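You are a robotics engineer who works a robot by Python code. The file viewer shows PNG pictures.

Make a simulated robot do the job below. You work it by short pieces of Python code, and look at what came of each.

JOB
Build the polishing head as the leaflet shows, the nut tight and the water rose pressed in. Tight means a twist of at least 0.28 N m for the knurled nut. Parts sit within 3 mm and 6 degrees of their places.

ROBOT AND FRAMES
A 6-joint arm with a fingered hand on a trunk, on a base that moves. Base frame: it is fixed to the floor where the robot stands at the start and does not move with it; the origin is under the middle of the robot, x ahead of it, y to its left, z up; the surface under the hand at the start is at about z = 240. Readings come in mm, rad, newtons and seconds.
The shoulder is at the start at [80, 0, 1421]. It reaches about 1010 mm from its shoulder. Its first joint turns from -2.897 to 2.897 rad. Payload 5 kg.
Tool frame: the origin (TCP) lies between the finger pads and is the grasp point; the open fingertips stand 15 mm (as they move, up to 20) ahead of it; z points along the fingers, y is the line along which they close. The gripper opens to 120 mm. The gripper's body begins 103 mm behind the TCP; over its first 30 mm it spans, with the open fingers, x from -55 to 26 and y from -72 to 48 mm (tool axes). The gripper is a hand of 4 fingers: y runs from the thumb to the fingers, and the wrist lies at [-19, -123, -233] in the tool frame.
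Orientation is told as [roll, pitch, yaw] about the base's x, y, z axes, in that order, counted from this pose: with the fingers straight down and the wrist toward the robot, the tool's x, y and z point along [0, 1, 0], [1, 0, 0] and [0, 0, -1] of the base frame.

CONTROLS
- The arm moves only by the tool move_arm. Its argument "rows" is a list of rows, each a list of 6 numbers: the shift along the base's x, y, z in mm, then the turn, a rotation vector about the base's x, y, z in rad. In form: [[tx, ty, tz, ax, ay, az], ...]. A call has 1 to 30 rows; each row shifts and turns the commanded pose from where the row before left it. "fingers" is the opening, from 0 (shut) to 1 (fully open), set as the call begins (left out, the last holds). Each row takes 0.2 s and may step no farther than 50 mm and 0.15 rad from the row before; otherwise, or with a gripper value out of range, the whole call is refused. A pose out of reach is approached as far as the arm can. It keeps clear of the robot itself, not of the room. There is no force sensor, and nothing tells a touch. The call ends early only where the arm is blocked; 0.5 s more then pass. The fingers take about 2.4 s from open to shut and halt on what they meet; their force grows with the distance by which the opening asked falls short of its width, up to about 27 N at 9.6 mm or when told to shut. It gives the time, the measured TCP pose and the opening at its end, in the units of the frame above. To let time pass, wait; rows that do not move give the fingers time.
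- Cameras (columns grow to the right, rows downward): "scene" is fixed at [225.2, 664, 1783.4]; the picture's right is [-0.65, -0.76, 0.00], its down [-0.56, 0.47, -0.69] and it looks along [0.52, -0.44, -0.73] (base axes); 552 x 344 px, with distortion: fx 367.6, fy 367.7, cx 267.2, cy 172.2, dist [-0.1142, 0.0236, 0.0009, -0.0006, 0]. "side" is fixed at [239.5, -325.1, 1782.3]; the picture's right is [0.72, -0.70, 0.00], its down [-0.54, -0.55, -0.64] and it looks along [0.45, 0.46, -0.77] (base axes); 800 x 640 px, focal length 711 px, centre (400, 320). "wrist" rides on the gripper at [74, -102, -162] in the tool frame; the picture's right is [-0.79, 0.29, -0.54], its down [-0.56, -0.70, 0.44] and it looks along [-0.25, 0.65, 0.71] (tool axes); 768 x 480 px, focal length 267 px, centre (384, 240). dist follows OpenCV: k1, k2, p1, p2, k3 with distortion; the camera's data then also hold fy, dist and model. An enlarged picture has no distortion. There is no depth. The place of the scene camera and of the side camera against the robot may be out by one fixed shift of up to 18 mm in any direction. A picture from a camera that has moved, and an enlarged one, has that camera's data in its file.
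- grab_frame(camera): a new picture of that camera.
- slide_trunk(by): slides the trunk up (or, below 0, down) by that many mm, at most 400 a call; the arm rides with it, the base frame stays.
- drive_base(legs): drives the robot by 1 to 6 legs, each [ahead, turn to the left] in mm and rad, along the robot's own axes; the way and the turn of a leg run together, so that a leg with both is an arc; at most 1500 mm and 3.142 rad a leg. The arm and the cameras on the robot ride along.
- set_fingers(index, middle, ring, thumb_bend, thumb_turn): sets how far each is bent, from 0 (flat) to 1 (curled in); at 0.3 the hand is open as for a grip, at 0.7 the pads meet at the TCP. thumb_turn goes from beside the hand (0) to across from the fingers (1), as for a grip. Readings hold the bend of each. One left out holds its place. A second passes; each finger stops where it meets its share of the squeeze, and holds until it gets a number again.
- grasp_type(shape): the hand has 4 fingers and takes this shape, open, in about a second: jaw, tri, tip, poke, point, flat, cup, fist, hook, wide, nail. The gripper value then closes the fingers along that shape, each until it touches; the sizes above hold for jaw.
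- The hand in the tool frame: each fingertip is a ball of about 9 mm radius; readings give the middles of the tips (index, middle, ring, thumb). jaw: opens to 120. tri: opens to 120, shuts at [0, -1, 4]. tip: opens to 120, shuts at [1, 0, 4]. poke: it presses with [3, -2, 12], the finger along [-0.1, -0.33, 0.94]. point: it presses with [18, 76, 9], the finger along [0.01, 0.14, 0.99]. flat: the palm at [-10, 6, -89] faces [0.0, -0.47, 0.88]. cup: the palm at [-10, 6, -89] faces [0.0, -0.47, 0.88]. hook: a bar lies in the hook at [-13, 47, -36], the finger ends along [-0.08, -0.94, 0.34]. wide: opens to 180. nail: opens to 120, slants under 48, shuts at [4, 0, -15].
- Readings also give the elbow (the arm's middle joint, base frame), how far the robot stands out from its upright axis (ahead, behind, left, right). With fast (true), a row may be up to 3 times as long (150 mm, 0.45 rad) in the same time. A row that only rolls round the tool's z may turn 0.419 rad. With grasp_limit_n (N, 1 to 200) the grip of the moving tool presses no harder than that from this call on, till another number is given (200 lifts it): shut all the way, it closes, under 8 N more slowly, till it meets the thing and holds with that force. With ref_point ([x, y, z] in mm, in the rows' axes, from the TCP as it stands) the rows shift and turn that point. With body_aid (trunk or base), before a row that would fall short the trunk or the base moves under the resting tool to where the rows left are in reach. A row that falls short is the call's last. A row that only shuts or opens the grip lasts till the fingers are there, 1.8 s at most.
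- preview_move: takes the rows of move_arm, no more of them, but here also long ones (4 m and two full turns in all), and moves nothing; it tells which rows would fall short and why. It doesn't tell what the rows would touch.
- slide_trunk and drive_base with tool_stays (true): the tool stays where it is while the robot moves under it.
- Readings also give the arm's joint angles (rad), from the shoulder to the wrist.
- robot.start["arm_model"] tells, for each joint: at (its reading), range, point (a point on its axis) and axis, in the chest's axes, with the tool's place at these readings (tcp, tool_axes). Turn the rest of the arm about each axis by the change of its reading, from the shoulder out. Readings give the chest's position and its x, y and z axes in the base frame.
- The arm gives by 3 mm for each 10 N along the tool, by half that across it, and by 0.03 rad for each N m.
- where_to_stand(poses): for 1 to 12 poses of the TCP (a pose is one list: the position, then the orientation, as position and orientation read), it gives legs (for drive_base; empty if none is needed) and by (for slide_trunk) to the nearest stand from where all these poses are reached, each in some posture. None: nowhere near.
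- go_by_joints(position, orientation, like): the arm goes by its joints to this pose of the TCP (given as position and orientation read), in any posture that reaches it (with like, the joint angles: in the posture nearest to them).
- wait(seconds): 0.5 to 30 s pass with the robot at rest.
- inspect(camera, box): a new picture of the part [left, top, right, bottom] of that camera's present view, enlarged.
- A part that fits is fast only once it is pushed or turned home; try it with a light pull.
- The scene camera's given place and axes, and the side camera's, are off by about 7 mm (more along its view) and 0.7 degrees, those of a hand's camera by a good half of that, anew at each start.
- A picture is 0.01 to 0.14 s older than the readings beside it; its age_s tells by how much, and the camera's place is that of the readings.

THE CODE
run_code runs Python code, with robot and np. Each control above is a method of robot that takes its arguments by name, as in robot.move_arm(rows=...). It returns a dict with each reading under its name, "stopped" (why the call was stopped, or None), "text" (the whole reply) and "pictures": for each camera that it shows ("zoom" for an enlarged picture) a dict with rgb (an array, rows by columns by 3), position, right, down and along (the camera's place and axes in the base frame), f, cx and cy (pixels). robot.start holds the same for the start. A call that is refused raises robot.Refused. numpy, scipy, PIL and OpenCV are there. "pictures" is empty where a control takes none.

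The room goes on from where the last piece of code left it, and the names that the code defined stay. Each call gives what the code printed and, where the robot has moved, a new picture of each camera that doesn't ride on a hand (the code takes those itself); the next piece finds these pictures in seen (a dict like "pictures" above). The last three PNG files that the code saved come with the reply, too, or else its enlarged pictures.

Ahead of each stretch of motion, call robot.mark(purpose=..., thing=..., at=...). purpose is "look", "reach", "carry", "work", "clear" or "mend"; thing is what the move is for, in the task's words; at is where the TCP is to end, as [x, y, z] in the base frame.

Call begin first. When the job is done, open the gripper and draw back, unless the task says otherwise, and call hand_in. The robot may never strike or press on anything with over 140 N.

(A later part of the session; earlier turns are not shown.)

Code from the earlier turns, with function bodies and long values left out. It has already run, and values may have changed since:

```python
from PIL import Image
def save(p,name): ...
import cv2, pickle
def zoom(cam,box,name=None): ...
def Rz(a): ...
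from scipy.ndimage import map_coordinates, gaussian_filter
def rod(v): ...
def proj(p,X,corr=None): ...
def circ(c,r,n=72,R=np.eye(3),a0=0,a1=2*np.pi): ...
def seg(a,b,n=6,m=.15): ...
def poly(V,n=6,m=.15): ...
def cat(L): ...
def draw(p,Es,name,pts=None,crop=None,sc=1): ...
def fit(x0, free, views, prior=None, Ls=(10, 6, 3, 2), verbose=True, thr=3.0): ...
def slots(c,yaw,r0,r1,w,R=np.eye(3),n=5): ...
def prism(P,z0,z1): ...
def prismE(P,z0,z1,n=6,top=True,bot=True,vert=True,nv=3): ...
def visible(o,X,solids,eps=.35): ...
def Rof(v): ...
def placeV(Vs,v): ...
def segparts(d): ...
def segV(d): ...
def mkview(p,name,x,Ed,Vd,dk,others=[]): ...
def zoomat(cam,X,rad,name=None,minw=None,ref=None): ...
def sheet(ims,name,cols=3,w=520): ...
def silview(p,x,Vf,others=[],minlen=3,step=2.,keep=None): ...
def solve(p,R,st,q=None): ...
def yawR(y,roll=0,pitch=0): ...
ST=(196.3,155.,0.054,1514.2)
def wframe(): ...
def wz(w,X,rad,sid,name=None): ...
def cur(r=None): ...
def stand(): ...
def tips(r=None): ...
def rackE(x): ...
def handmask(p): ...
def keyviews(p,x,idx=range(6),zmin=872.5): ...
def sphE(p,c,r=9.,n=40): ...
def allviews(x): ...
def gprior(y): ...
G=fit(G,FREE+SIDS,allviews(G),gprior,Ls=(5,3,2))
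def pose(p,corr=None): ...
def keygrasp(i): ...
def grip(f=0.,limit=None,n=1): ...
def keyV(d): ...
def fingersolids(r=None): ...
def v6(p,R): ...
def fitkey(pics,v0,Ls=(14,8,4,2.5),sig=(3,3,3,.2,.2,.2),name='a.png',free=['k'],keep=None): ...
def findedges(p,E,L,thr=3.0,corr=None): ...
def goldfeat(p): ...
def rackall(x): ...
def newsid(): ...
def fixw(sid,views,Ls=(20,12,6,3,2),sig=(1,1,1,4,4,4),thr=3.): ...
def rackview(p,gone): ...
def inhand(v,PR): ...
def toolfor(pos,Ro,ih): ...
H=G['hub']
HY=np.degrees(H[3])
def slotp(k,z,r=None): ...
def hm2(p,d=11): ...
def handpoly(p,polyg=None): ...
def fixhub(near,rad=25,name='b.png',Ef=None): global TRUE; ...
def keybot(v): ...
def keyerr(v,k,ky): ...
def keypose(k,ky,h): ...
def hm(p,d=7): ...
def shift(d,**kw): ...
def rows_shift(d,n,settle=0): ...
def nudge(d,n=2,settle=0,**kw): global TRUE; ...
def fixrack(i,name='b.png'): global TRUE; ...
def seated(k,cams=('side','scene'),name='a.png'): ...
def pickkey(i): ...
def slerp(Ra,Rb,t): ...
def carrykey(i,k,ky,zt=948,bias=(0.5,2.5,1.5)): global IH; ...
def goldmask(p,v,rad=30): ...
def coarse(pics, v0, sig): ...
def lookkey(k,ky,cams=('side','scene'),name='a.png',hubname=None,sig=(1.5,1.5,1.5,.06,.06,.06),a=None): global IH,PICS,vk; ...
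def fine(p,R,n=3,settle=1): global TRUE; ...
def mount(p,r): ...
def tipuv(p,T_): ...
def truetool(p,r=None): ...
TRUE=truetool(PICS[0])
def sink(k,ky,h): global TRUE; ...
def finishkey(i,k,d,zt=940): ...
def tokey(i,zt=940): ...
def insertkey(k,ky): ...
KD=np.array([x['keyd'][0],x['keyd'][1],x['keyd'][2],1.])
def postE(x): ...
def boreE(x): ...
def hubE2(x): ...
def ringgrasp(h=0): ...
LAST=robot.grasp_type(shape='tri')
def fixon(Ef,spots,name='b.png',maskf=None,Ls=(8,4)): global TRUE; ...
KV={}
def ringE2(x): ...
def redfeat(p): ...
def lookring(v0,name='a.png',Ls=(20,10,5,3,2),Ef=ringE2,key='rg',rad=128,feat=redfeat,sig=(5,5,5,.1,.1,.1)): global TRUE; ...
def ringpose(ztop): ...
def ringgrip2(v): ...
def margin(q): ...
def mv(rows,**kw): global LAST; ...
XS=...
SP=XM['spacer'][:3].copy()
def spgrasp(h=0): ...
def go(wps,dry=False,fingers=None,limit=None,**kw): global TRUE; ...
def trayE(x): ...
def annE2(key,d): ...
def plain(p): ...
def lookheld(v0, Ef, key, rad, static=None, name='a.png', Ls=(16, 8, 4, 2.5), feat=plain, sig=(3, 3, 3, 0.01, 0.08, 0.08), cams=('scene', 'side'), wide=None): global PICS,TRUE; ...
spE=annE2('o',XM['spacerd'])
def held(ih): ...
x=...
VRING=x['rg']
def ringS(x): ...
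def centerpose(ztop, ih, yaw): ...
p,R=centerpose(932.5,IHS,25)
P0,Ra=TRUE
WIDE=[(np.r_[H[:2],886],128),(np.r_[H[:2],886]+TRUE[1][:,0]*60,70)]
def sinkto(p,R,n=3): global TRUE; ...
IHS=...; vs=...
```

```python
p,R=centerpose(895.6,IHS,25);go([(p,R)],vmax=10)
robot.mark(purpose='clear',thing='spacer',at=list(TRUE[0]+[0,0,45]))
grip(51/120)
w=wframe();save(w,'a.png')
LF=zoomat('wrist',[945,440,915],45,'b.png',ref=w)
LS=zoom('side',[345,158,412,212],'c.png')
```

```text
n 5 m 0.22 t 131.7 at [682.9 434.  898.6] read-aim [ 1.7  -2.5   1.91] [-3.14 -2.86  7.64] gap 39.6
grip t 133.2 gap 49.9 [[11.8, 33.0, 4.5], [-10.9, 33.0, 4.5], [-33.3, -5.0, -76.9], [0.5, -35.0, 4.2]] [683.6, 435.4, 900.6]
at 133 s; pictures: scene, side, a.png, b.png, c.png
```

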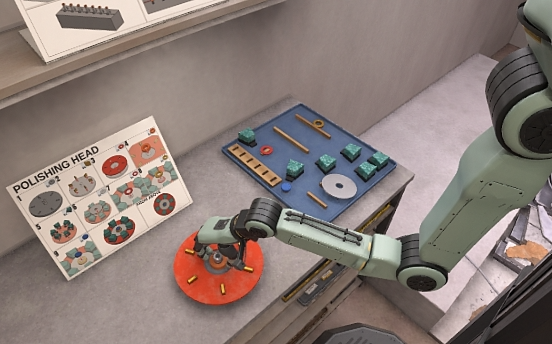

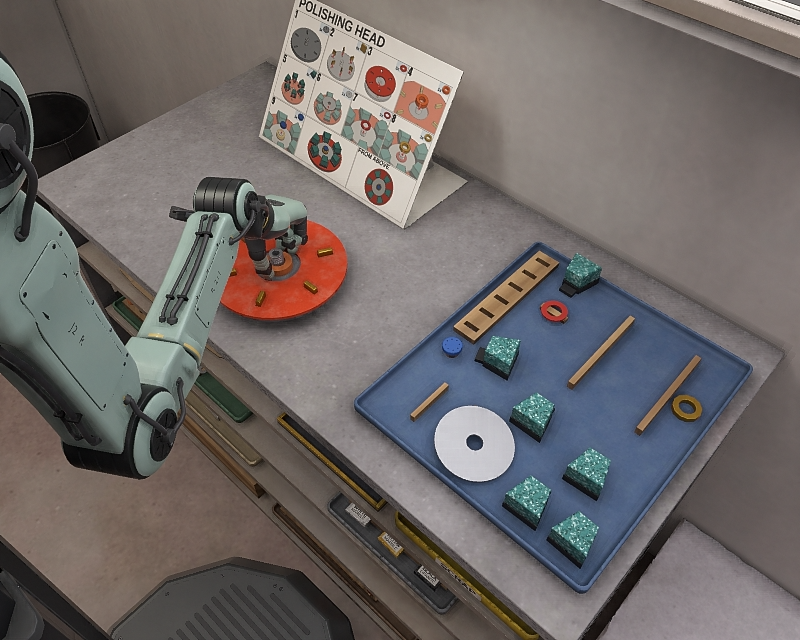

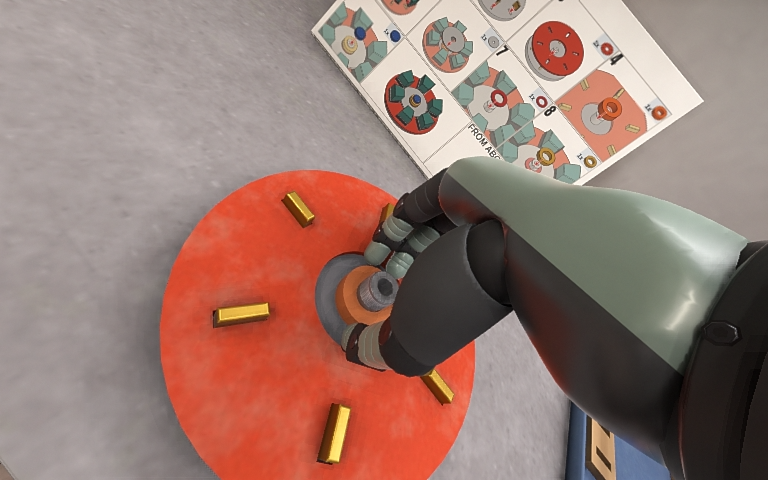

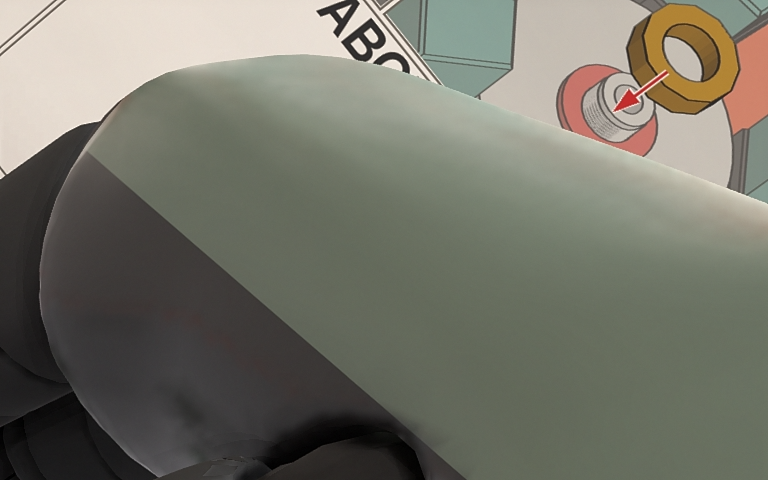

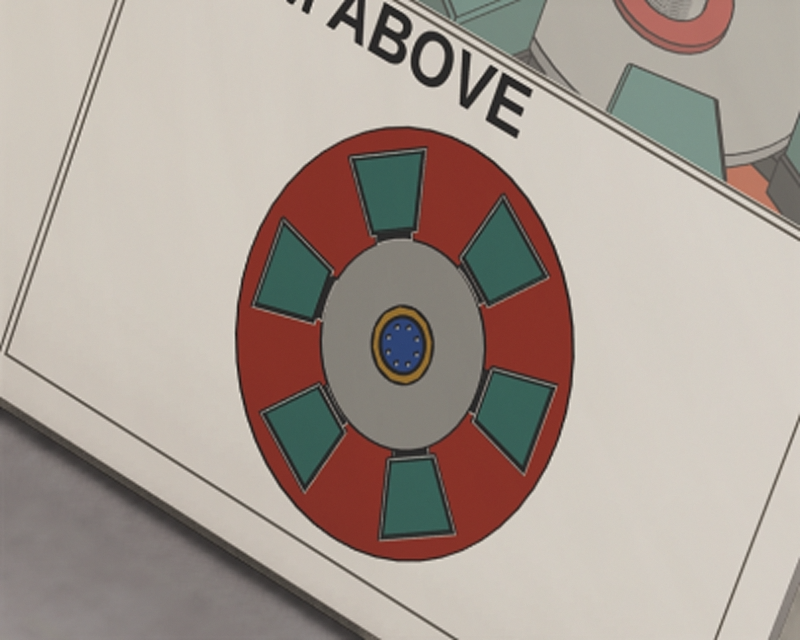

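```python
im=LS['rgb'].astype(np.float32);gr=gaussian_filter(im.mean(2),1.)
def Hm(v): return np.array([[v[0],v[1],v[2]],[v[3],v[4],v[5]],[v[6],v[7],1]])
def ap(M,P): Q=np.c_[P,np.ones(len(P))]@M.T;return Q[:,:2]/Q[:,2:]
ang=np.radians(np.arange(6)*60.)
outer=np.array([(389,152.5),(526,237),(540,429),(418,538),(283,452),(269,262)])
M=cv2.findHomography(np.c_[107*np.cos(ang),107*np.sin(ang)],outer)[0];M/=M[2,2]
a=np.radians(np.arange(0,360,3.));U=np.c_[np.cos(a),np.sin(a)]
def samp(M,P): Q=ap(M,P)-.5;return map_coordinates(gr,[Q[:,1],Q[:,0]],order=1)
for it in range(3):
    src=[];dst=[]
    for r0,w_,sel in [(120.83,4,a>=0),(58.94,2.2,np.abs((np.degrees(a)+30)%60-30)>18)]:
        rr_=np.arange(r0-w_,r0+w_,.05)
        for u in U[sel]:
            pr=samp(M,rr_[:,None]*u);src.append(r0*u);dst.append(ap(M,[rr_[pr.argmin()]*u])[0])
    M=cv2.findHomography(np.array(src),np.array(dst),cv2.RANSAC,1.5)[0]
sc=6;g_=(np.arange(260*sc)+.5)/sc-130;XX,YY=np.meshgrid(g_,g_);Q=ap(M,np.c_[XX.ravel(),YY.ravel()])-.5
rect=np.stack([map_coordinates(im[...,c],[Q[:,1],Q[:,0]],order=3).reshape(XX.shape) for c in range(3)],-1)
avg=np.mean([cv2.warpAffine(rect,cv2.getRotationMatrix2D((130*sc-.5,130*sc-.5),60*k_,1),rect.shape[:2]) for k_ in range(6)],0)
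out=np.clip(avg[(130-35)*sc:(130+35)*sc,(130+40)*sc:(130+125)*sc]*1.6,0,255).astype(np.uint8);out=cv2.resize(out,None,fx=2,fy=2,interpolation=cv2.INTER_CUBIC)
for P in [segparts(XS['segd'])[0][0],segparts(XS['segd'])[2][0]]:
    for q in poly([(85-x_,y_,0) for x_,y_ in P],10,.0)[0]: cv2.circle(out,(int((q[0]-40)*12),int((q[1]+35)*12)),2,(255,255,0),-1)
Image.fromarray(out).save('a.png')
pr=avg[(130-8)*sc:(130+8)*sc,130*sc:].mean((0,2));r_=(np.arange(len(pr))+.5)/sc
print([(round(a_,1),int(b_)) for a_,b_ in zip(r_[55*sc:68*sc:2],pr[55*sc:68*sc:2])]);print([(round(a_,1),int(b_)) for a_,b_ in zip(r_[103*sc:111*sc:2],pr[103*sc:111*sc:2])])
```

```text
[(np.float64(55.1), 126), (np.float64(55.4), 127), (np.float64(55.8), 127), (np.float64(56.1), 128), (np.float64(56.4), 127), (np.float64(56.8), 125), (np.float64(57.1), 121), (np.float64(57.4), 116), (np.float64(57.8), 111), (np.float64(58.1), 106), (np.float64(58.4), 100), (np.float64(58.8), 94), (np.float64(59.1), 86), (np.float64(59.4), 78), (np.float64(59.8), 69), (np.float64(60.1), 61), (np.float64(60.4), 54), (np.float64(60.8), 49), (np.float64(61.1), 46), (np.float64(61.4), 45), (np.float64(61.8), 49), (np.float64(62.1), 56), (np.float64(62.4), 64), (np.float64(62.8), 72), (np.float64(63.1), 76), (np.float64(63.4), 75), (np.float64(63.8), 69), (np.float64(64.1), 60), (np.float64(64.4), 51), (np.float64(64.8), 46), (np.float64(65.1), 47), (np.float64(65.4), 53), (np.float64(65.8), 61), (np.float64(66.1), 69), (np.float64(66.4), 75), (np.float64(66.8), 79), (np.float64(67.1), 80), (np.float64(67.4), 80), (np.float64(67.8), 80)]
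[(np.float64(103.1), 79), (np.float64(103.4), 80), (np.float64(103.8), 80), (np.float64(104.1), 80), (np.float64(104.4), 77), (np.float64(104.8), 72), (np.float64(105.1), 63), (np.float64(105.4), 54), (np.float64(105.8), 46), (np.float64(106.1), 42), (np.float64(106.4), 46), (np.float64(106.8), 55), (np.float64(107.1), 67), (np.float64(107.4), 78), (np.float64(107.8), 85), (np.float64(108.1), 88), (np.float64(108.4), 87), (np.float64(108.8), 83), (np.float64(109.1), 77), (np.float64(109.4), 73), (np.float64(109.8), 70), (np.float64(110.1), 69), (np.float64(110.4), 71), (np.float64(110.8), 72)]
at 133 s; pictures: a.png
```

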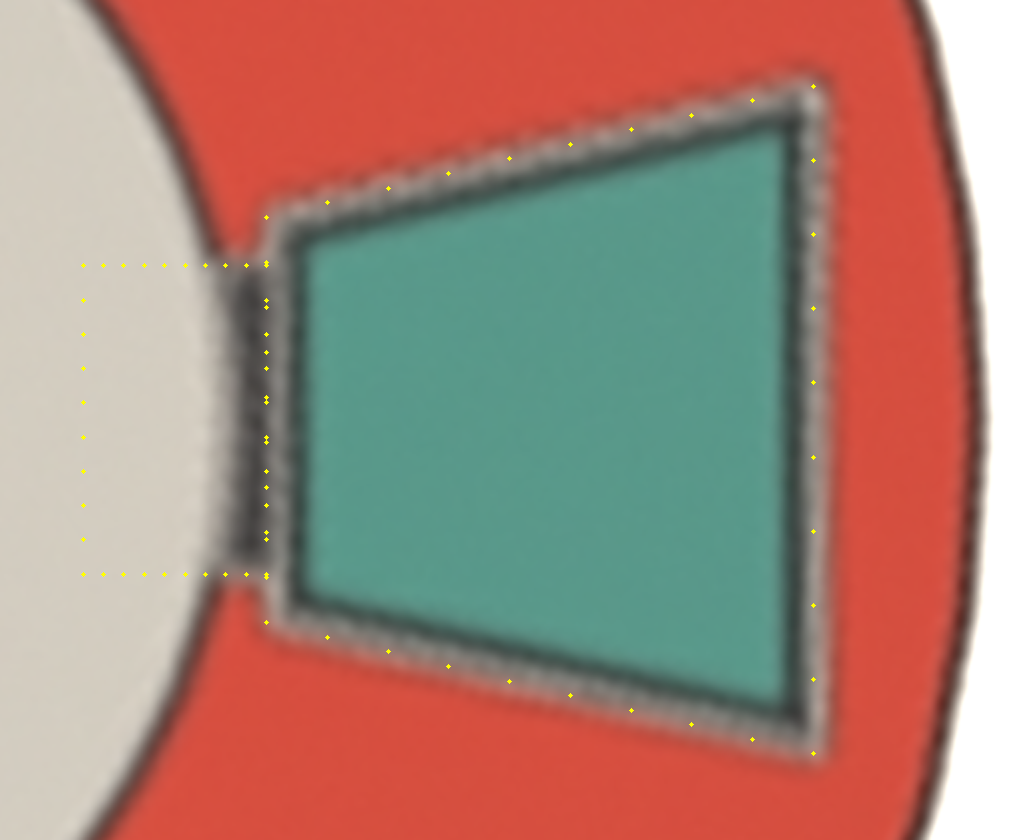

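```python
RT=VRING[2];SEGR=85.3
def segtarget(k,h=0): return np.r_[slotp(k,RT+h,SEGR),np.radians(HY+60*k+180),0,0]
def seggrasp(v,typ,roll=0):
    y=np.degrees(v[3])-180*typ;y=(y+150)%360-150;R=yawR(y,roll);return v[:3]+[0,0,25.]-R@[0,0,4.2],R
def mrg(v,typ,roll,tz,hs=(0,22)):
    return min(solve(seggrasp(v,typ,roll)[0]+[0,0,h],seggrasp(v,typ,roll)[1],(*ST[:3],tz))[1] for h in hs)
for k_,typ in [(0,1),(1,1),(1,0),(2,0),(3,0),(4,0),(5,1),(5,0)]:
    print(k_,typ,{roll:[round(float(mrg(segtarget(k_),typ,roll,tz)),2) for tz in (1460,1490,1514,1540,1558)] for roll in ((0,) if (k_,typ) not in [(1,0),(5,0)] else (-15,0,15))})
for s_,typ in [('A',0),('B',0),('C',0),('D',0),('E',1),('E',0),('F',1),('A',1)]:
    print(s_,typ,{roll:[round(float(mrg(XS[s_],typ,roll,tz,(0,50))),2) for tz in (1460,1490,1514,1540,1558)] for roll in ((0,) if s_ not in 'AD' else (-15,0,15))})
```

```text
0 1 {0: [0.46, 0.45, 0.44, 0.44, 0.44]}
1 1 {0: [0.4, 0.47, 0.52, 0.53, 0.53]}
1 0 {-15: [-1.0, -1.0, -0.0, -1.0, -1.0], 0: [-1.0, -1.0, -1.0, 0.04, 0.1], 15: [-1.0, -1.0, 0.02, 0.09, 0.14]}
2 0 {0: [0.12, 0.19, 0.25, 0.31, 0.34]}
3 0 {0: [0.05, 0.03, 0.02, 0.02, 0.02]}
4 0 {0: [0.17, 0.23, 0.29, 0.35, 0.39]}
5 1 {0: [0.36, 0.43, 0.45, 0.45, 0.45]}
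5 0 {-15: [-1.0, 0.01, 0.07, 0.14, 0.19], 0: [-1.0, -1.0, 0.05, 0.15, -1.0], 15: [-1.0, -1.0, -1.0, -1.0, -1.0]}
A 0 {-15: [0.26, 0.25, 0.24, 0.24, 0.24], 0: [0.38, 0.37, 0.37, 0.37, 0.37], 15: [0.27, 0.34, 0.39, 0.45, 0.49]}
B 0 {0: [0.44, 0.51, 0.51, 0.51, 0.51]}
C 0 {0: [0.5, 0.58, 0.6, 0.6, 0.6]}
D 0 {-15: [0.35, 0.34, 0.34, 0.34, 0.34], 0: [0.44, 0.43, 0.43, 0.43, 0.43], 15: [0.46, 0.52, 0.53, 0.53, 0.53]}
E 1 {0: [0.36, 0.42, 0.48, 0.5, 0.49]}
E 0 {0: [-1.0, 0.04, -1.0, -1.0, -1.0]}
F 1 {0: [0.24, -1.0, -1.0, -1.0, -1.0]}
A 1 {-15: [-1.0, -1.0, -1.0, -1.0, -1.0], 0: [-1.0, -1.0, -1.0, -1.0, -1.0], 15: [-1.0, -1.0, -1.0, -1.0, 0.01]}
at 133 s; pictures: none, as the robot has not moved
```

```python
def longrows(wps):
    rows=[];pp,Rp=TRUE
    for p,R in wps: rows.append([float(a) for a in np.r_[p-pp,cv2.Rodrigues(R@Rp.T)[0].ravel()]]);pp,Rp=p,R
    return rows
for roll in (0,-8,-15):
    a=seggrasp(XS['D'],0,roll);b=seggrasp(segtarget(5),0,roll);up=np.array([0,0,60.])
    wps=[(TRUE[0]+up,TRUE[1]),(a[0]+up,a[1]),a,(a[0]+up,a[1]),((a[0]+b[0])/2+up,slerp(a[1],b[1],.5)),(b[0]+[0,0,45],b[1]),b]
    print(roll,robot.preview_move(rows=longrows(wps))['text'][:300],[solve(b[0]+[0,0,h],b[1],stand()) for h in (0,45)])
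```

```text
0 would fall short: row 6 (row 6: joint 5 at its end (1 is at the shoulder); short by 67.0 mm and 0.401 rad; another posture of the arm reaches the last pose; with body_aid the robot looks for a place from which the rows are in reach)
fingertips at the last pose, as now bent (base frame): [[723.0, 401 [(array([-0.27,  0.73,  0.  ,  0.7 ,  0.47, -1.88, -2.31]), np.float64(0.13042668625471543)), (array([-0.27,  0.69,  0.  ,  0.89,  0.5 , -2.01, -2.23]), -1)]
-8 would fall short: row 6 (row 6: joint 5 at its end (1 is at the shoulder); short by 16.0 mm and 0.105 rad; another posture of the arm reaches the last pose; with body_aid the robot looks for a place from which the rows are in reach)
fingertips at the last pose, as now bent (base frame): [[723.0, 402 [(array([-0.23,  0.63,  0.  ,  0.88,  0.55, -1.89, -2.36]), np.float64(0.11568633521880978)), (array([-0.23,  0.61,  0.  ,  1.05,  0.58, -2.01, -2.27]), -1)]
-15 every row is in reach
fingertips at the last pose, as now bent (base frame): [[723.0, 402.0, 909.0], [732.0, 422.0, 915.0], [767.0, 405.0, 1000.0], [789.0, 381.0, 913.0]] [(array([-0.19,  0.56,  0.  ,  1.  ,  0.62, -1.88, -2.41]), np.float64(0.12753960169621048)), (array([-0.19,  0.55,  0.  ,  1.14,  0.65, -1.99, -2.33]), np.float64(0.016123624606920295))]
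at 133 s; pictures: scene, side
```

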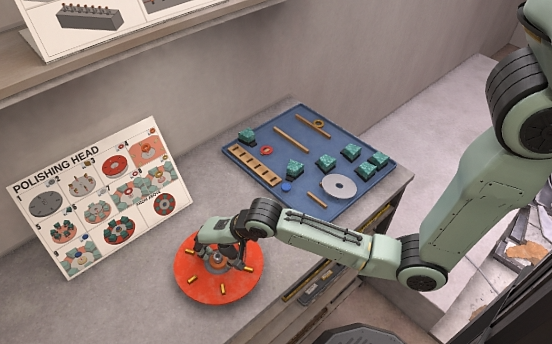

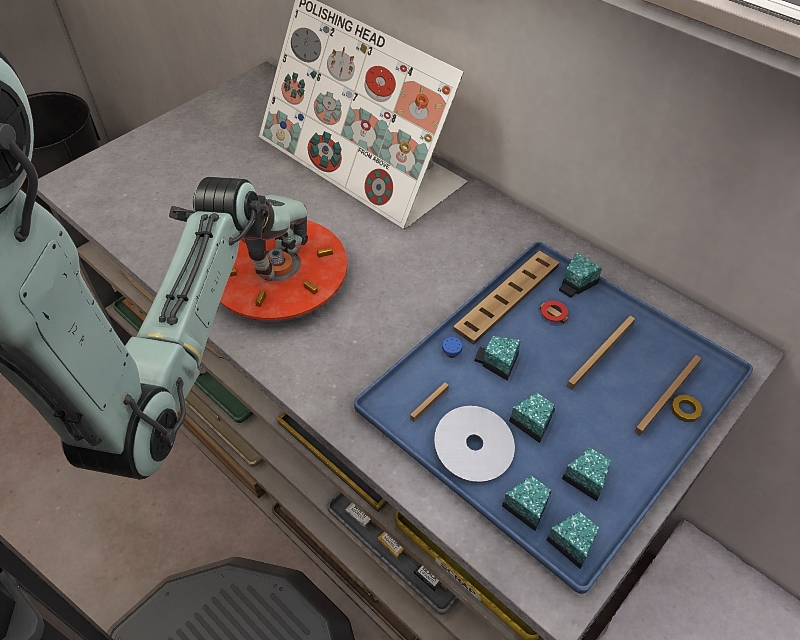

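```python
SD=XS['segd'].copy()
def hm3(p,d=9):
    a=gaussian_filter(p['rgb'].astype(np.float32),(1.5,1.5,0));r_,g,b=a[...,0],a[...,1],a[...,2]
    m=((g>r_+2)&(g>b)&((g-r_)/(g+1)<.16)).astype(np.uint8);k_=max(5,int(p['f']/np.linalg.norm(pose(p)[1]-TRUE[0])*3.5))
    m=cv2.morphologyEx(m,cv2.MORPH_OPEN,cv2.getStructuringElement(cv2.MORPH_ELLIPSE,(k_,k_)))
    return cv2.dilate(m,np.ones((d,d),np.uint8))==0
def segfeat2(p):
    a=gaussian_filter(p['rgb'].astype(np.float32),(.6,.6,0));r_,g,b=a[...,0],a[...,1],a[...,2]
    gr=np.clip(((g-np.maximum(r_,b*.80))/(g+15)-.09)/0.06,0,1)*np.clip((g-b*.93)/(g+15)/.05,0,1);k_=max(5,int(p['f']/np.linalg.norm(pose(p)[1]-TRUE[0])*4))|1
    gr=cv2.morphologyEx(gr.astype(np.float32),cv2.MORPH_CLOSE,cv2.getStructuringElement(cv2.MORPH_ELLIPSE,(k_,k_)))
    rest=np.minimum(a,150)*(1-gr[...,None])+gr[...,None]*np.array([20,110,60])
    q={k:v for k,v in p.items() if k!='_g'};q['_g']=gaussian_filter(rest.astype(np.float32),(.6,.6,0));return q
_u=np.random.RandomState(0).randn(50,3);_u/=np.linalg.norm(_u,axis=1)[:,None]
def handsolids():
    P,R=TRUE;T_=np.array(LAST['fingertips']);out=[]
    for i in (0,1):
        if T_[i][2]<-25: continue
        k1=T_[i]+[0,(52-T_[i][1])*.55+5,-22];k2=np.array([T_[i][0],T_[i][1]*.25+42,-48])
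        out+=[np.vstack([T_[i]+_u*9.5,k1+_u*13]),np.vstack([k1+_u*13,k2+_u*14])]
    t=T_[3];k1=t+[0,(-62-t[1])*.4,-24];k2=np.array([0,t[1]*.3-40,-55.])
    out+=[np.vstack([t+_u*9.5,k1+_u*13]),np.vstack([k1+_u*13,k2+_u*19]),np.vstack([k2+_u*19,np.array([0,-48,-95.])+_u*26])]
    out.append(np.array([(x_,y_,z_) for x_ in (-55,27) for y_,z_ in ((55,-60),(45,-95),(-70,-165),(-85,-115))],float))
    return [V@R.T+P for V in out]
PLACED={};ONTRAY=list('ABCDEF')
def othersegs(skip): return [V for s_ in ONTRAY if s_!=skip for V in placeV(segV(SD),XS[s_])]+[V for v in PLACED.values() for V in placeV(segV(SD),v)]
def segEd(d,n=12):
    a,b,c=segparts(d);V=prism(*c)
    return cat([prismE(*a,n=n,top=False),prismE(*b,n=n,bot=False,nv=6),seg(V[0],V[1],4,.25),seg(V[1],V[2],8),seg(V[2],V[3],4,.25),seg(V[4],V[5],4,.25),seg(V[5],V[6],8),seg(V[6],V[7],4,.25)])
def crops(views,x,cen,rad,name,L=2.5,thr=6):
    ims=[]
    for p,f in views:
        E=f(x)
        if len(E[0])==0: continue
        m=findedges(p,E,L,thr)[2];u=proj(p,cen)[0];s_=p['f']/np.linalg.norm(pose(p)[1]-cen)*rad;H_,W_=p['rgb'].shape[:2]
        ims.append(draw(p,[(E[0][m],),(E[0][~m],)],None,crop=[int(max(0,u[0]-s_)),int(max(0,u[1]-s_)),int(min(W_,u[0]+s_)),int(min(H_,u[1]+s_))],sc=max(1,int(round(260/s_)))))
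    sheet(ims,name,cols=len(ims),w=500)
def fixseg(s_,name='b.png'):
    global TRUE
    w=wframe();sid=newsid();c=XS[s_][:3]+[0,0,20];ps=[segfeat2(wz(w,c,50,sid)),segfeat2(wz(w,c+TRUE[1][:,0]*70,150,sid))];x={**XS,'segd':SD};hs_=handsolids()
    ps[1]['mask']=handpoly(ps[1])
    vs=[mkview(ps[0],s_,x,segEd,segV,'segd',othersegs(s_)+hs_)]+[mkview(ps[1],j,x,segEd,segV,'segd',othersegs(j)+hs_) for j in ONTRAY]
    vs=[(p,(lambda E:lambda y:E)(f(x))) for p,f in vs if len(f(x)[0])]
    p=wz(w,c+TRUE[1][:,0]*70,150,sid);p['mask']=handpoly(p)&hm(p,9);vs.append((p,rackE))
    fixw(sid,vs,Ls=(12,6,3),thr=6);old=TRUE;TRUE=truetool(ps[0]);print('true-aim',TRUE[0]-old[0])
    if name: crops(vs[:1],G,c,50,name)
def toseg(s_,typ,roll,num,zt,rise=20):
    p,R=seggrasp(XS[s_],typ,roll);P0,Ra=TRUE
    robot.mark(purpose='reach',thing='segment %d'%num,at=list(p))
    go([(P0+[0,0,rise],Ra),(np.r_[P0[:2]*.95+p[:2]*.05,zt],slerp(Ra,R,.05)),(np.r_[P0[:2]*.06+p[:2]*.94,min(zt,945)],slerp(Ra,R,.96)),(p+[0,0,36],R)],blend=18)
    fixseg(s_)
toseg('D',0,-16,1,zt=945,rise=30)
vs=fit({'o':np.r_[H[:2],893.5,0,0,0]},['o'],[(plain(zoomat(c,np.r_[H[:2],893],28)),spE) for c in ('side','scene')],Ls=(8,4,2),prior=lambda y:[y['o'][3]/.001])['o'];print('spacer',vs[:3],np.degrees(vs[4:]))
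```

```text
n 15 m 0.14 t 136.7 at [768.8 -68.6 922.3] read-aim [ 2.41 -3.06  0.29] [0.18 1.02 6.51] gap 51.5
fit [(67, 0.18), (39, 0.51), (1, 0.35), (39, 0.12), (56, 0.17), (93, 0.36), (104, 0.3), (45, 0.16)]
wrist offset [ 0.5  -2.09 -0.2   4.5   0.44  2.1 ]
true-aim [ 2.89 -3.25  0.09]
fit [(81, 0.11), (92, 0.23)]
spacer [681.71 435.83 894.28] [-0.02 -0.09]
at 137 s; pictures: scene, side, b.png
```

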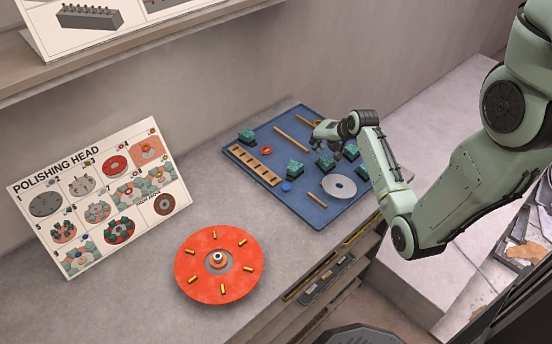

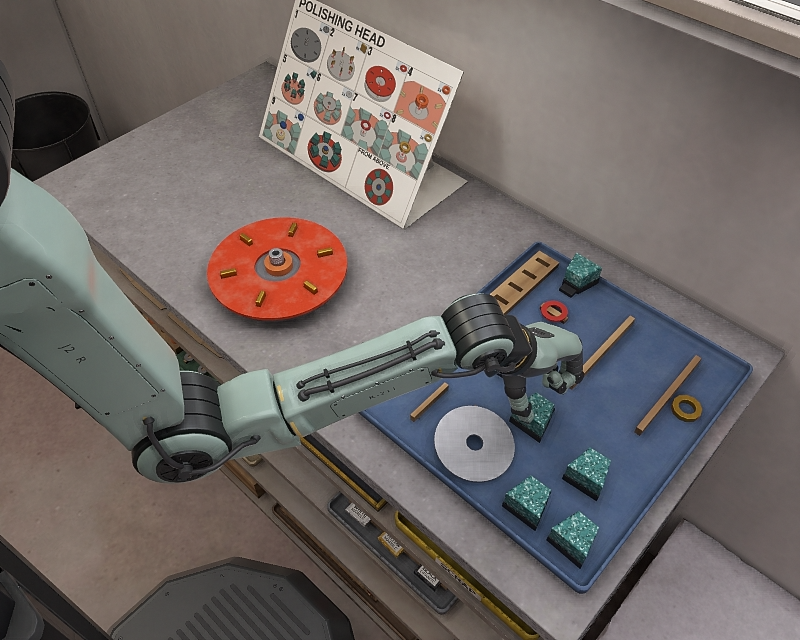

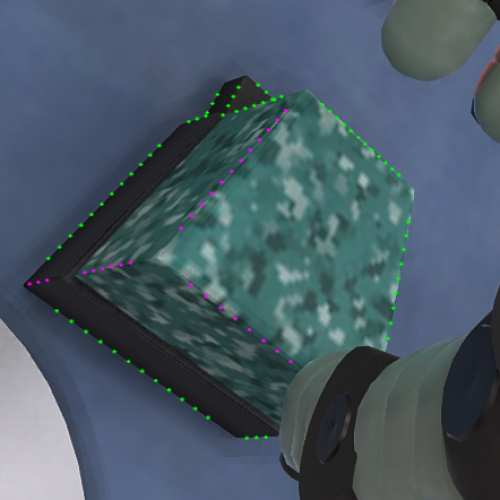

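```python
pa,pb_=[plain(zoomat(c,np.r_[H[:2],900],28)) for c in ('side','scene')]
xp=fit({'post':G['post'],'postd':G['postd']},['post'],[(pa,boreE),(pb_,boreE)],Ls=(8,4,2));print(xp['post'],G['post'])
def fitring(v0):
    def f(x):
        c=x['rg'][:3];return cat([circ(c,G['ringd'][0],180),circ(c,G['ringd'][4],50),slots(c,x['rg'][3],*G['ringd'][1:4],n=6)])
    return fit({'rg':v0[:4]},['rg'],[(redfeat(zoomat(c,v0[:3],128)),f) for c in ('side','scene')],Ls=(6,3,2))['rg']
print(fitring(VRING),VRING)
sheet([draw(p,[spE({'o':vs}),postE(G)],None,sc=2,crop=c_) for p,c_ in ((pa,(260,180,540,460)),(pb_,(176,73,376,273)))],'a.png',cols=2,w=600)
```

```text
fit [(24, 0.16), (24, 0.33)]
[680.22 436.48 914.31] [680.25 436.48 914.28]
fit [(293, 0.13), (303, 0.09)]
[679.48 436.42 886.32   0.58] [680.55 437.01 886.32   0.58  -0.    -0.  ]
at 137 s; pictures: a.png
```

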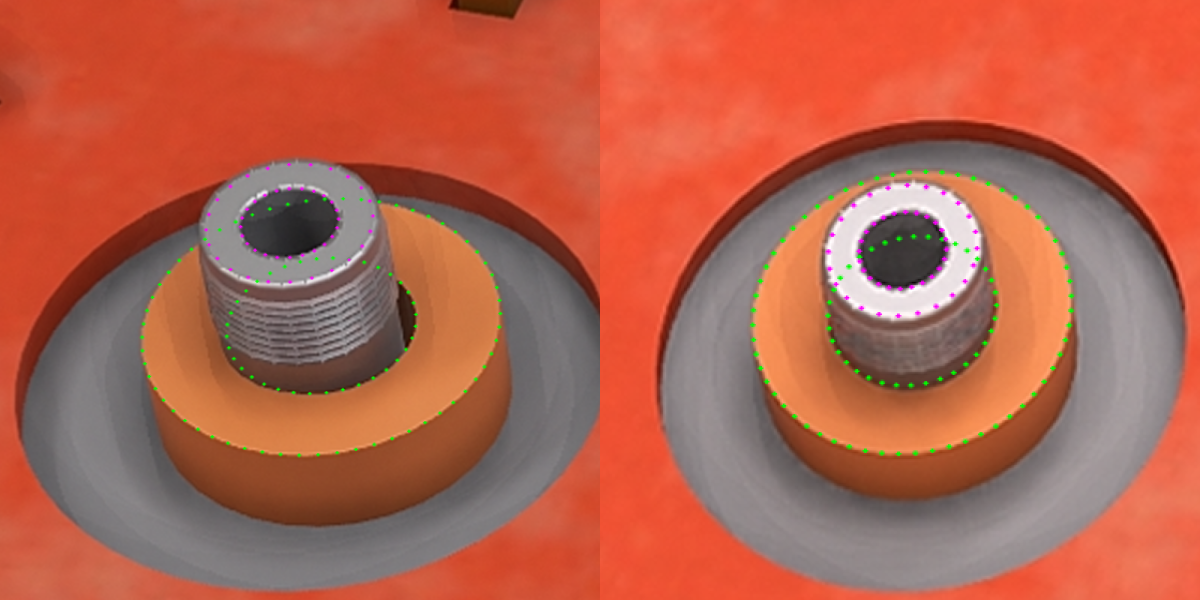

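```python
VRING[:4]=fitring(VRING)
def goldred(p):
    a=gaussian_filter(p['rgb'].astype(np.float32),(.7,.7,0));q={k:v for k,v in p.items() if k!='_g'}
    q['_s']=60*np.clip((a[...,1]-a[...,2]*.8)/(a[...,0]+12),.1,.48);return q
def fitkeytop(j,cams=('side','scene')):
    v0=np.r_[slotp(j,896.4),np.radians(HY+60*j+90),0,0];x={'k':v0}
    qs=[goldred(zoomat(c,v0[:3],20)) for c in cams]
    for L in (6,3,2):
        vs_=[silview(q,x,lambda y:placeV(keyV(KD),y['k']),step=1.,keep=lambda P:P[:,2]>887.5) for q in qs]
        x=fit(x,['k'],vs_,Ls=(L,),verbose=L==2,thr=4,prior=lambda y:(y['k']-v0)/[1,1,.05,.03,.03,.03])
    KV[j]=x['k'];print(j,Rz(-np.radians(HY+60*j))@(x['k'][:3]-v0[:3]),np.degrees(x['k'][3:]-v0[3:]));return vs_,x
for j in range(6): vs_,x=fitkeytop(j)
crops(vs_,x,x['k'][:3],22,'c.png',thr=4)
def segtarget(k,h=0):
    a=np.radians(HY+60*k);c=KV[k][:3]*.7+slotp(k,0)*.3
    return np.r_[c[0]+.3*np.cos(a),c[1]+.3*np.sin(a),RT+h,a+np.pi+.5*(KV[k][3]-a-np.pi/2),0,0]
def pickseg(s_,typ,roll):
    global IHG
    p,R=seggrasp(XS[s_],typ,roll);go([(p+[0,0,26],R),(p,R)],vmax=18,blend=6,fingers=62/120)
    grip(0,16);IHG=inhand(XS[s_],TRUE)
def segtool(k,h): v=segtarget(k,h);return toolfor(v[:3],Rof(v),IHG)
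pickseg('D',0,-16)
```

```text
fit [(293, 0.14), (302, 0.09)]
fit [(37, 0.06), (38, 0.12)]
0 [0.19 0.13 0.01] [ 0.11  0.4  -0.01]
fit [(39, 0.27), (46, 0.42)]
1 [0.08 0.12 0.  ] [0.92 0.78 0.3 ]
fit [(44, 0.15), (46, 0.12)]
2 [-0.03  0.12  0.02] [-0.45 -0.44 -0.44]
fit [(36, 0.06), (41, 0.19)]
3 [-0.16  0.19  0.02] [ 0.05  0.38 -0.02]
fit [(40, 0.15), (38, 0.25)]
4 [-0.06 -0.01  0.01] [0.79 1.04 0.09]
fit [(44, 0.11), (46, 0.08)]
5 [-0.06  0.17  0.  ] [-0.43 -0.32 -0.37]
n 5 m 0.33 t 138.0 at [765.3 -63.3 886. ] read-aim [-1.09  2.24 -0.01] [-5.08  4.66 -2.47] gap 59.8
grip t 139.7 gap 39.5 [[12.3, 27.8, 4.2], [-11.8, 28.0, 5.2], [-32.8, -7.8, -71.2], [0.1, -29.8, 3.6]] [765.2, -63.1, 885.6]
at 140 s; pictures: scene, side, c.png
```

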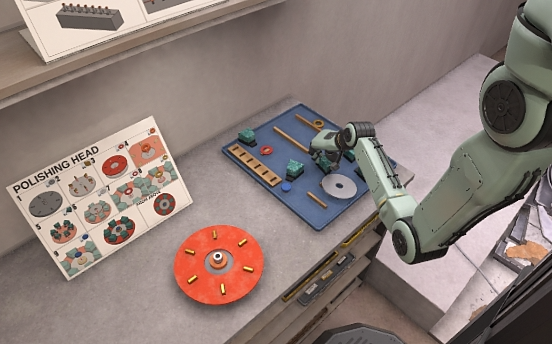

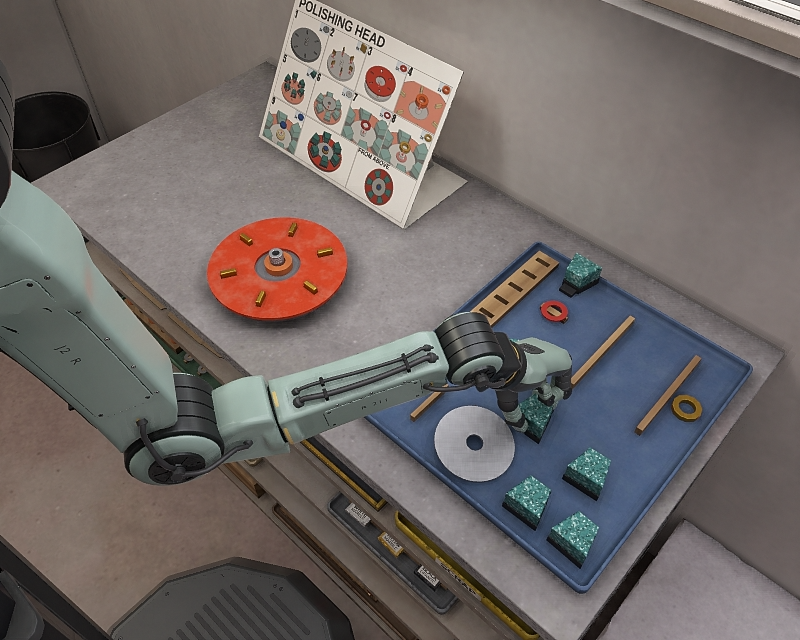

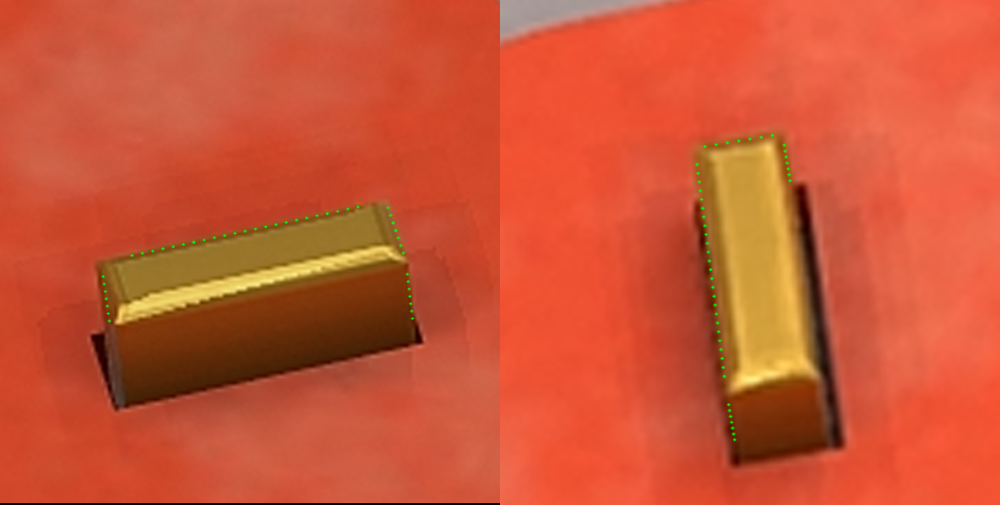

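```python
def carryseg(k,num,zt,h=16,rise=44):
    p,R=segtool(k,h);P0,Ra=TRUE
    robot.mark(purpose='carry',thing='segment %d'%num,at=list(segtool(k,0)[0]))
    go([(P0+[0,0,rise],Ra),(np.r_[P0[:2]*.93+p[:2]*.07,zt],slerp(Ra,R,.06)),(np.r_[P0[:2]*.02+p[:2]*.98,zt],R),(p,R)],blend=16,vmax=42)
def refring():
    # the ring may shift within its play: refit it in the fixed cameras
    sol=othersegs(None)+handsolids();vs_=[]
    def f0(x):
        c=x['rg'][:3];return cat([circ(c,G['ringd'][0],180),circ(c,G['ringd'][4],50),slots(c,x['rg'][3],*G['ringd'][1:4],n=6)])
    x={'rg':VRING[:4].copy()}
    for c in ('side','scene'):
        p=redfeat(zoomat(c,VRING[:3],128));ok=visible(pose(p)[1],f0(x)[0],sol);vs_.append((p,lambda y,ok=ok:tuple(a[ok] for a in f0(y))))
    r_=fit(x,['rg'],vs_,Ls=(4,2),verbose=False,prior=lambda y:(y['rg']-VRING[:4])/[1,1,.02,.005])['rg'];print('ring moved',r_[:2]-VRING[:2]);VRING[:4]=r_
def fixring(extra=[]):
    global TRUE
    refring();w=wframe();sid=newsid();sol=othersegs(None)+handsolids()+extra;vs_=[]
    for X,r_ in [(np.r_[H[:2],886],128),(TRUE[0]+TRUE[1][:,0]*45-[0,0,25],70)]:
        p=wz(w,X,r_,sid);p['mask']=handpoly(p);E=cat([ringS(None),boreE(G)]);ok=visible(pose(p)[1],E[0],sol);vs_.append((p,lambda y,E=E,ok=ok:(E[0][ok],E[1][ok])))
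    fixw(sid,vs_,Ls=(8,4,3,2));old=TRUE;TRUE=truetool(p);print('true-aim',TRUE[0]-old[0]);return w,sid,vs_
def lookseg(s_,k,Ls=(24,14,8,4,2.5),sig=(3,3,3,.06,.06,.06),name='a.png'):
    global IHG,vg
    if s_ in ONTRAY: ONTRAY.remove(s_)
    w,sid,_=fixring(placeV(segV(SD),held(IHG)));v0=held(IHG);c=v0[:3]+[0,0,15];sol=othersegs(None)+handsolids()
    ps=[segfeat2(p) for p in [wz(w,c,45,sid),zoomat('side',c,40),zoomat('scene',c,40)]];x={'g':v0,'segd':SD}
    for L in Ls:
        vs_=[mkview(p,'g',x,segEd,segV,'segd',sol) for p in ps];vs_=[(p,f) for p,f in vs_ if len(f(x)[0])]
        x=fit(x,['g'],vs_,Ls=(L,),verbose=L==Ls[-1],thr=6,prior=lambda y:(y['g']-v0)/sig)
    vg=x['g'];IHG=inhand(vg,TRUE);t=segtarget(k);d=Rz(-t[3])@(vg[:3]-t[:3])
    print('in hand',IHG[0],'seg err (inward, across, up)',d,'yaw %.2f'%((np.degrees(vg[3]-t[3])+180)%360-180),'tilt',np.degrees(vg[4:]),'gap',LAST['finger_gap'])
    if name: crops(vs_,x,vg[:3]+[0,0,15],48,name)
    return d
carryseg(5,1,940)
d=lookseg('D',5)
```

```text
n 23 m 0.06 t 145.2 at [754.2 401.5 932.7] read-aim [-1.46  4.68  1.34] [ 4.21  0.17 -1.6 ] gap 39.1
ring moved [-0.    0.04]
fit [(162, 0.1), (102, 0.15)]
wrist offset [-1.79  0.06 -0.8   0.44  2.08 -0.03]
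true-aim [-3.14  5.41  0.61]
fit [(41, 0.29), (27, 0.65), (36, 0.27)]
in hand [ 4.35 -1.73 28.84] seg err (inward, across, up) [ 3.7  -6.08 16.73] yaw 0.03 tilt [ 1.24 -1.77] gap 39.1
at 145 s; pictures: scene, side, a.png
```

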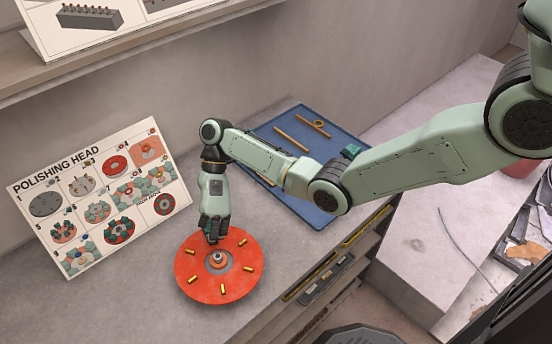

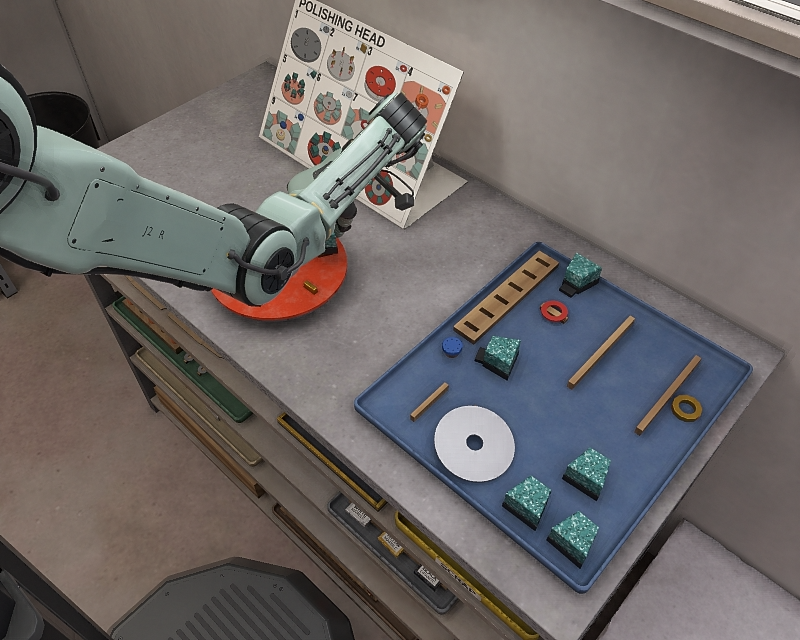

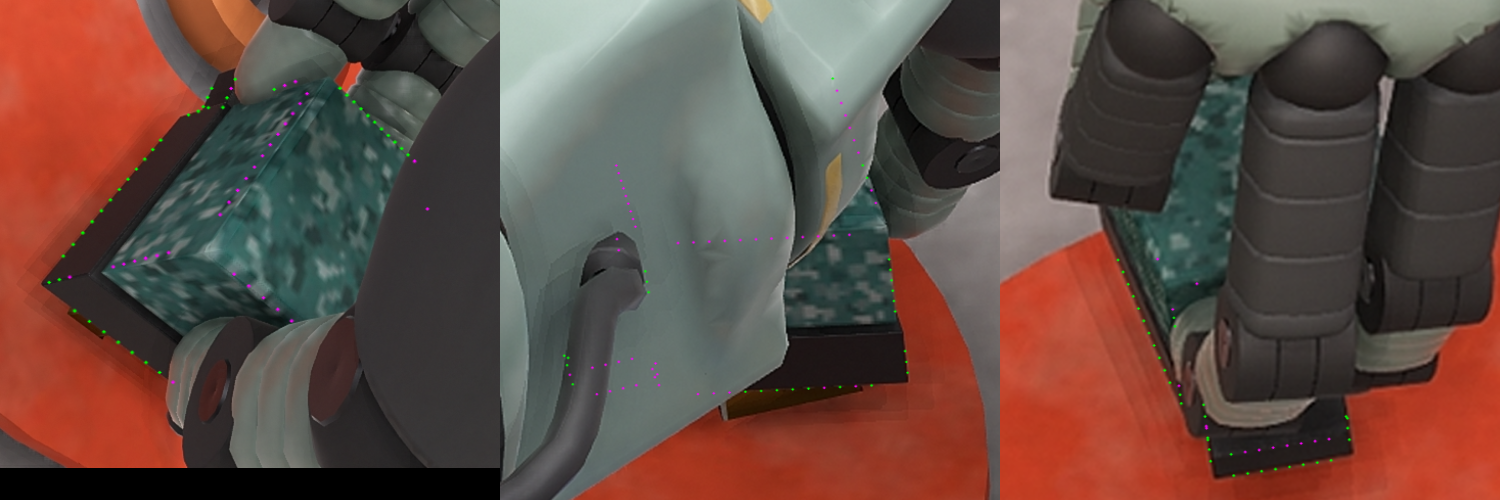

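```python
def insertseg(s_,k):
    fine(*segtool(k,11.8),n=2)
    d=lookseg(s_,k,Ls=(8,4,2.5),sig=(1,1,1,.02,.02,.02),name='b.png')
    if np.abs(d[:2]).max()>1.3:
        fine(*segtool(k,11.5),n=1);d=lookseg(s_,k,Ls=(8,4,2.5),sig=(1,1,1,.02,.02,.02),name='b.png')
    if np.abs(d[:2]).max()>1.4: print('not in line');return d
    sinkto(*segtool(k,5.5));return lookseg(s_,k,Ls=(14,8,4,2.5),sig=(1.5,1.5,3,.04,.04,.04))
d=insertseg('D',5)
```

```text
fine t 145.9 by [ 1.4  -6.47 -4.79] [-21.72  30.92  -0.47] read-aim [ 2.18 -3.36  1.32]
ring moved [ 0. -0.]
fit [(162, 0.12), (96, 0.15)]
wrist offset [-1.09  0.89 -1.69  1.73  0.43 -1.12]
true-aim [ 0.57 -1.54  0.53]
fit [(42, 0.36), (31, 0.3), (40, 0.41)]
in hand [ 4.43 -1.67 28.88] seg err (inward, across, up) [-1.18  1.07 12.29] yaw -0.12 tilt [-0.6   0.57] gap 39.1
sink t 147.0 [-0.84  1.18 -6.83] read-aim [ 1.25 -1.8   0.03] [[12.3, 27.8, 4.2], [-10.8, 27.8, 5.0], [-32.4, -4.5, -77.7], [0.1, -29.8, 3.6]] 39.1
ring moved [-0.    0.01]
fit [(162, 0.13), (93, 0.13)]
wrist offset [-1.63 -0.15 -0.68  0.77  0.45 -0.02]
true-aim [-0.55 -1.1  -0.56]
fit [(42, 0.36), (35, 0.26), (39, 0.26)]
in hand [ 4.29 -1.49 28.98] seg err (inward, across, up) [0.04 1.13 4.88] yaw 0.24 tilt [0.25 0.36] gap 39.1
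at 147 s; pictures: scene, side, b.png, a.png
```

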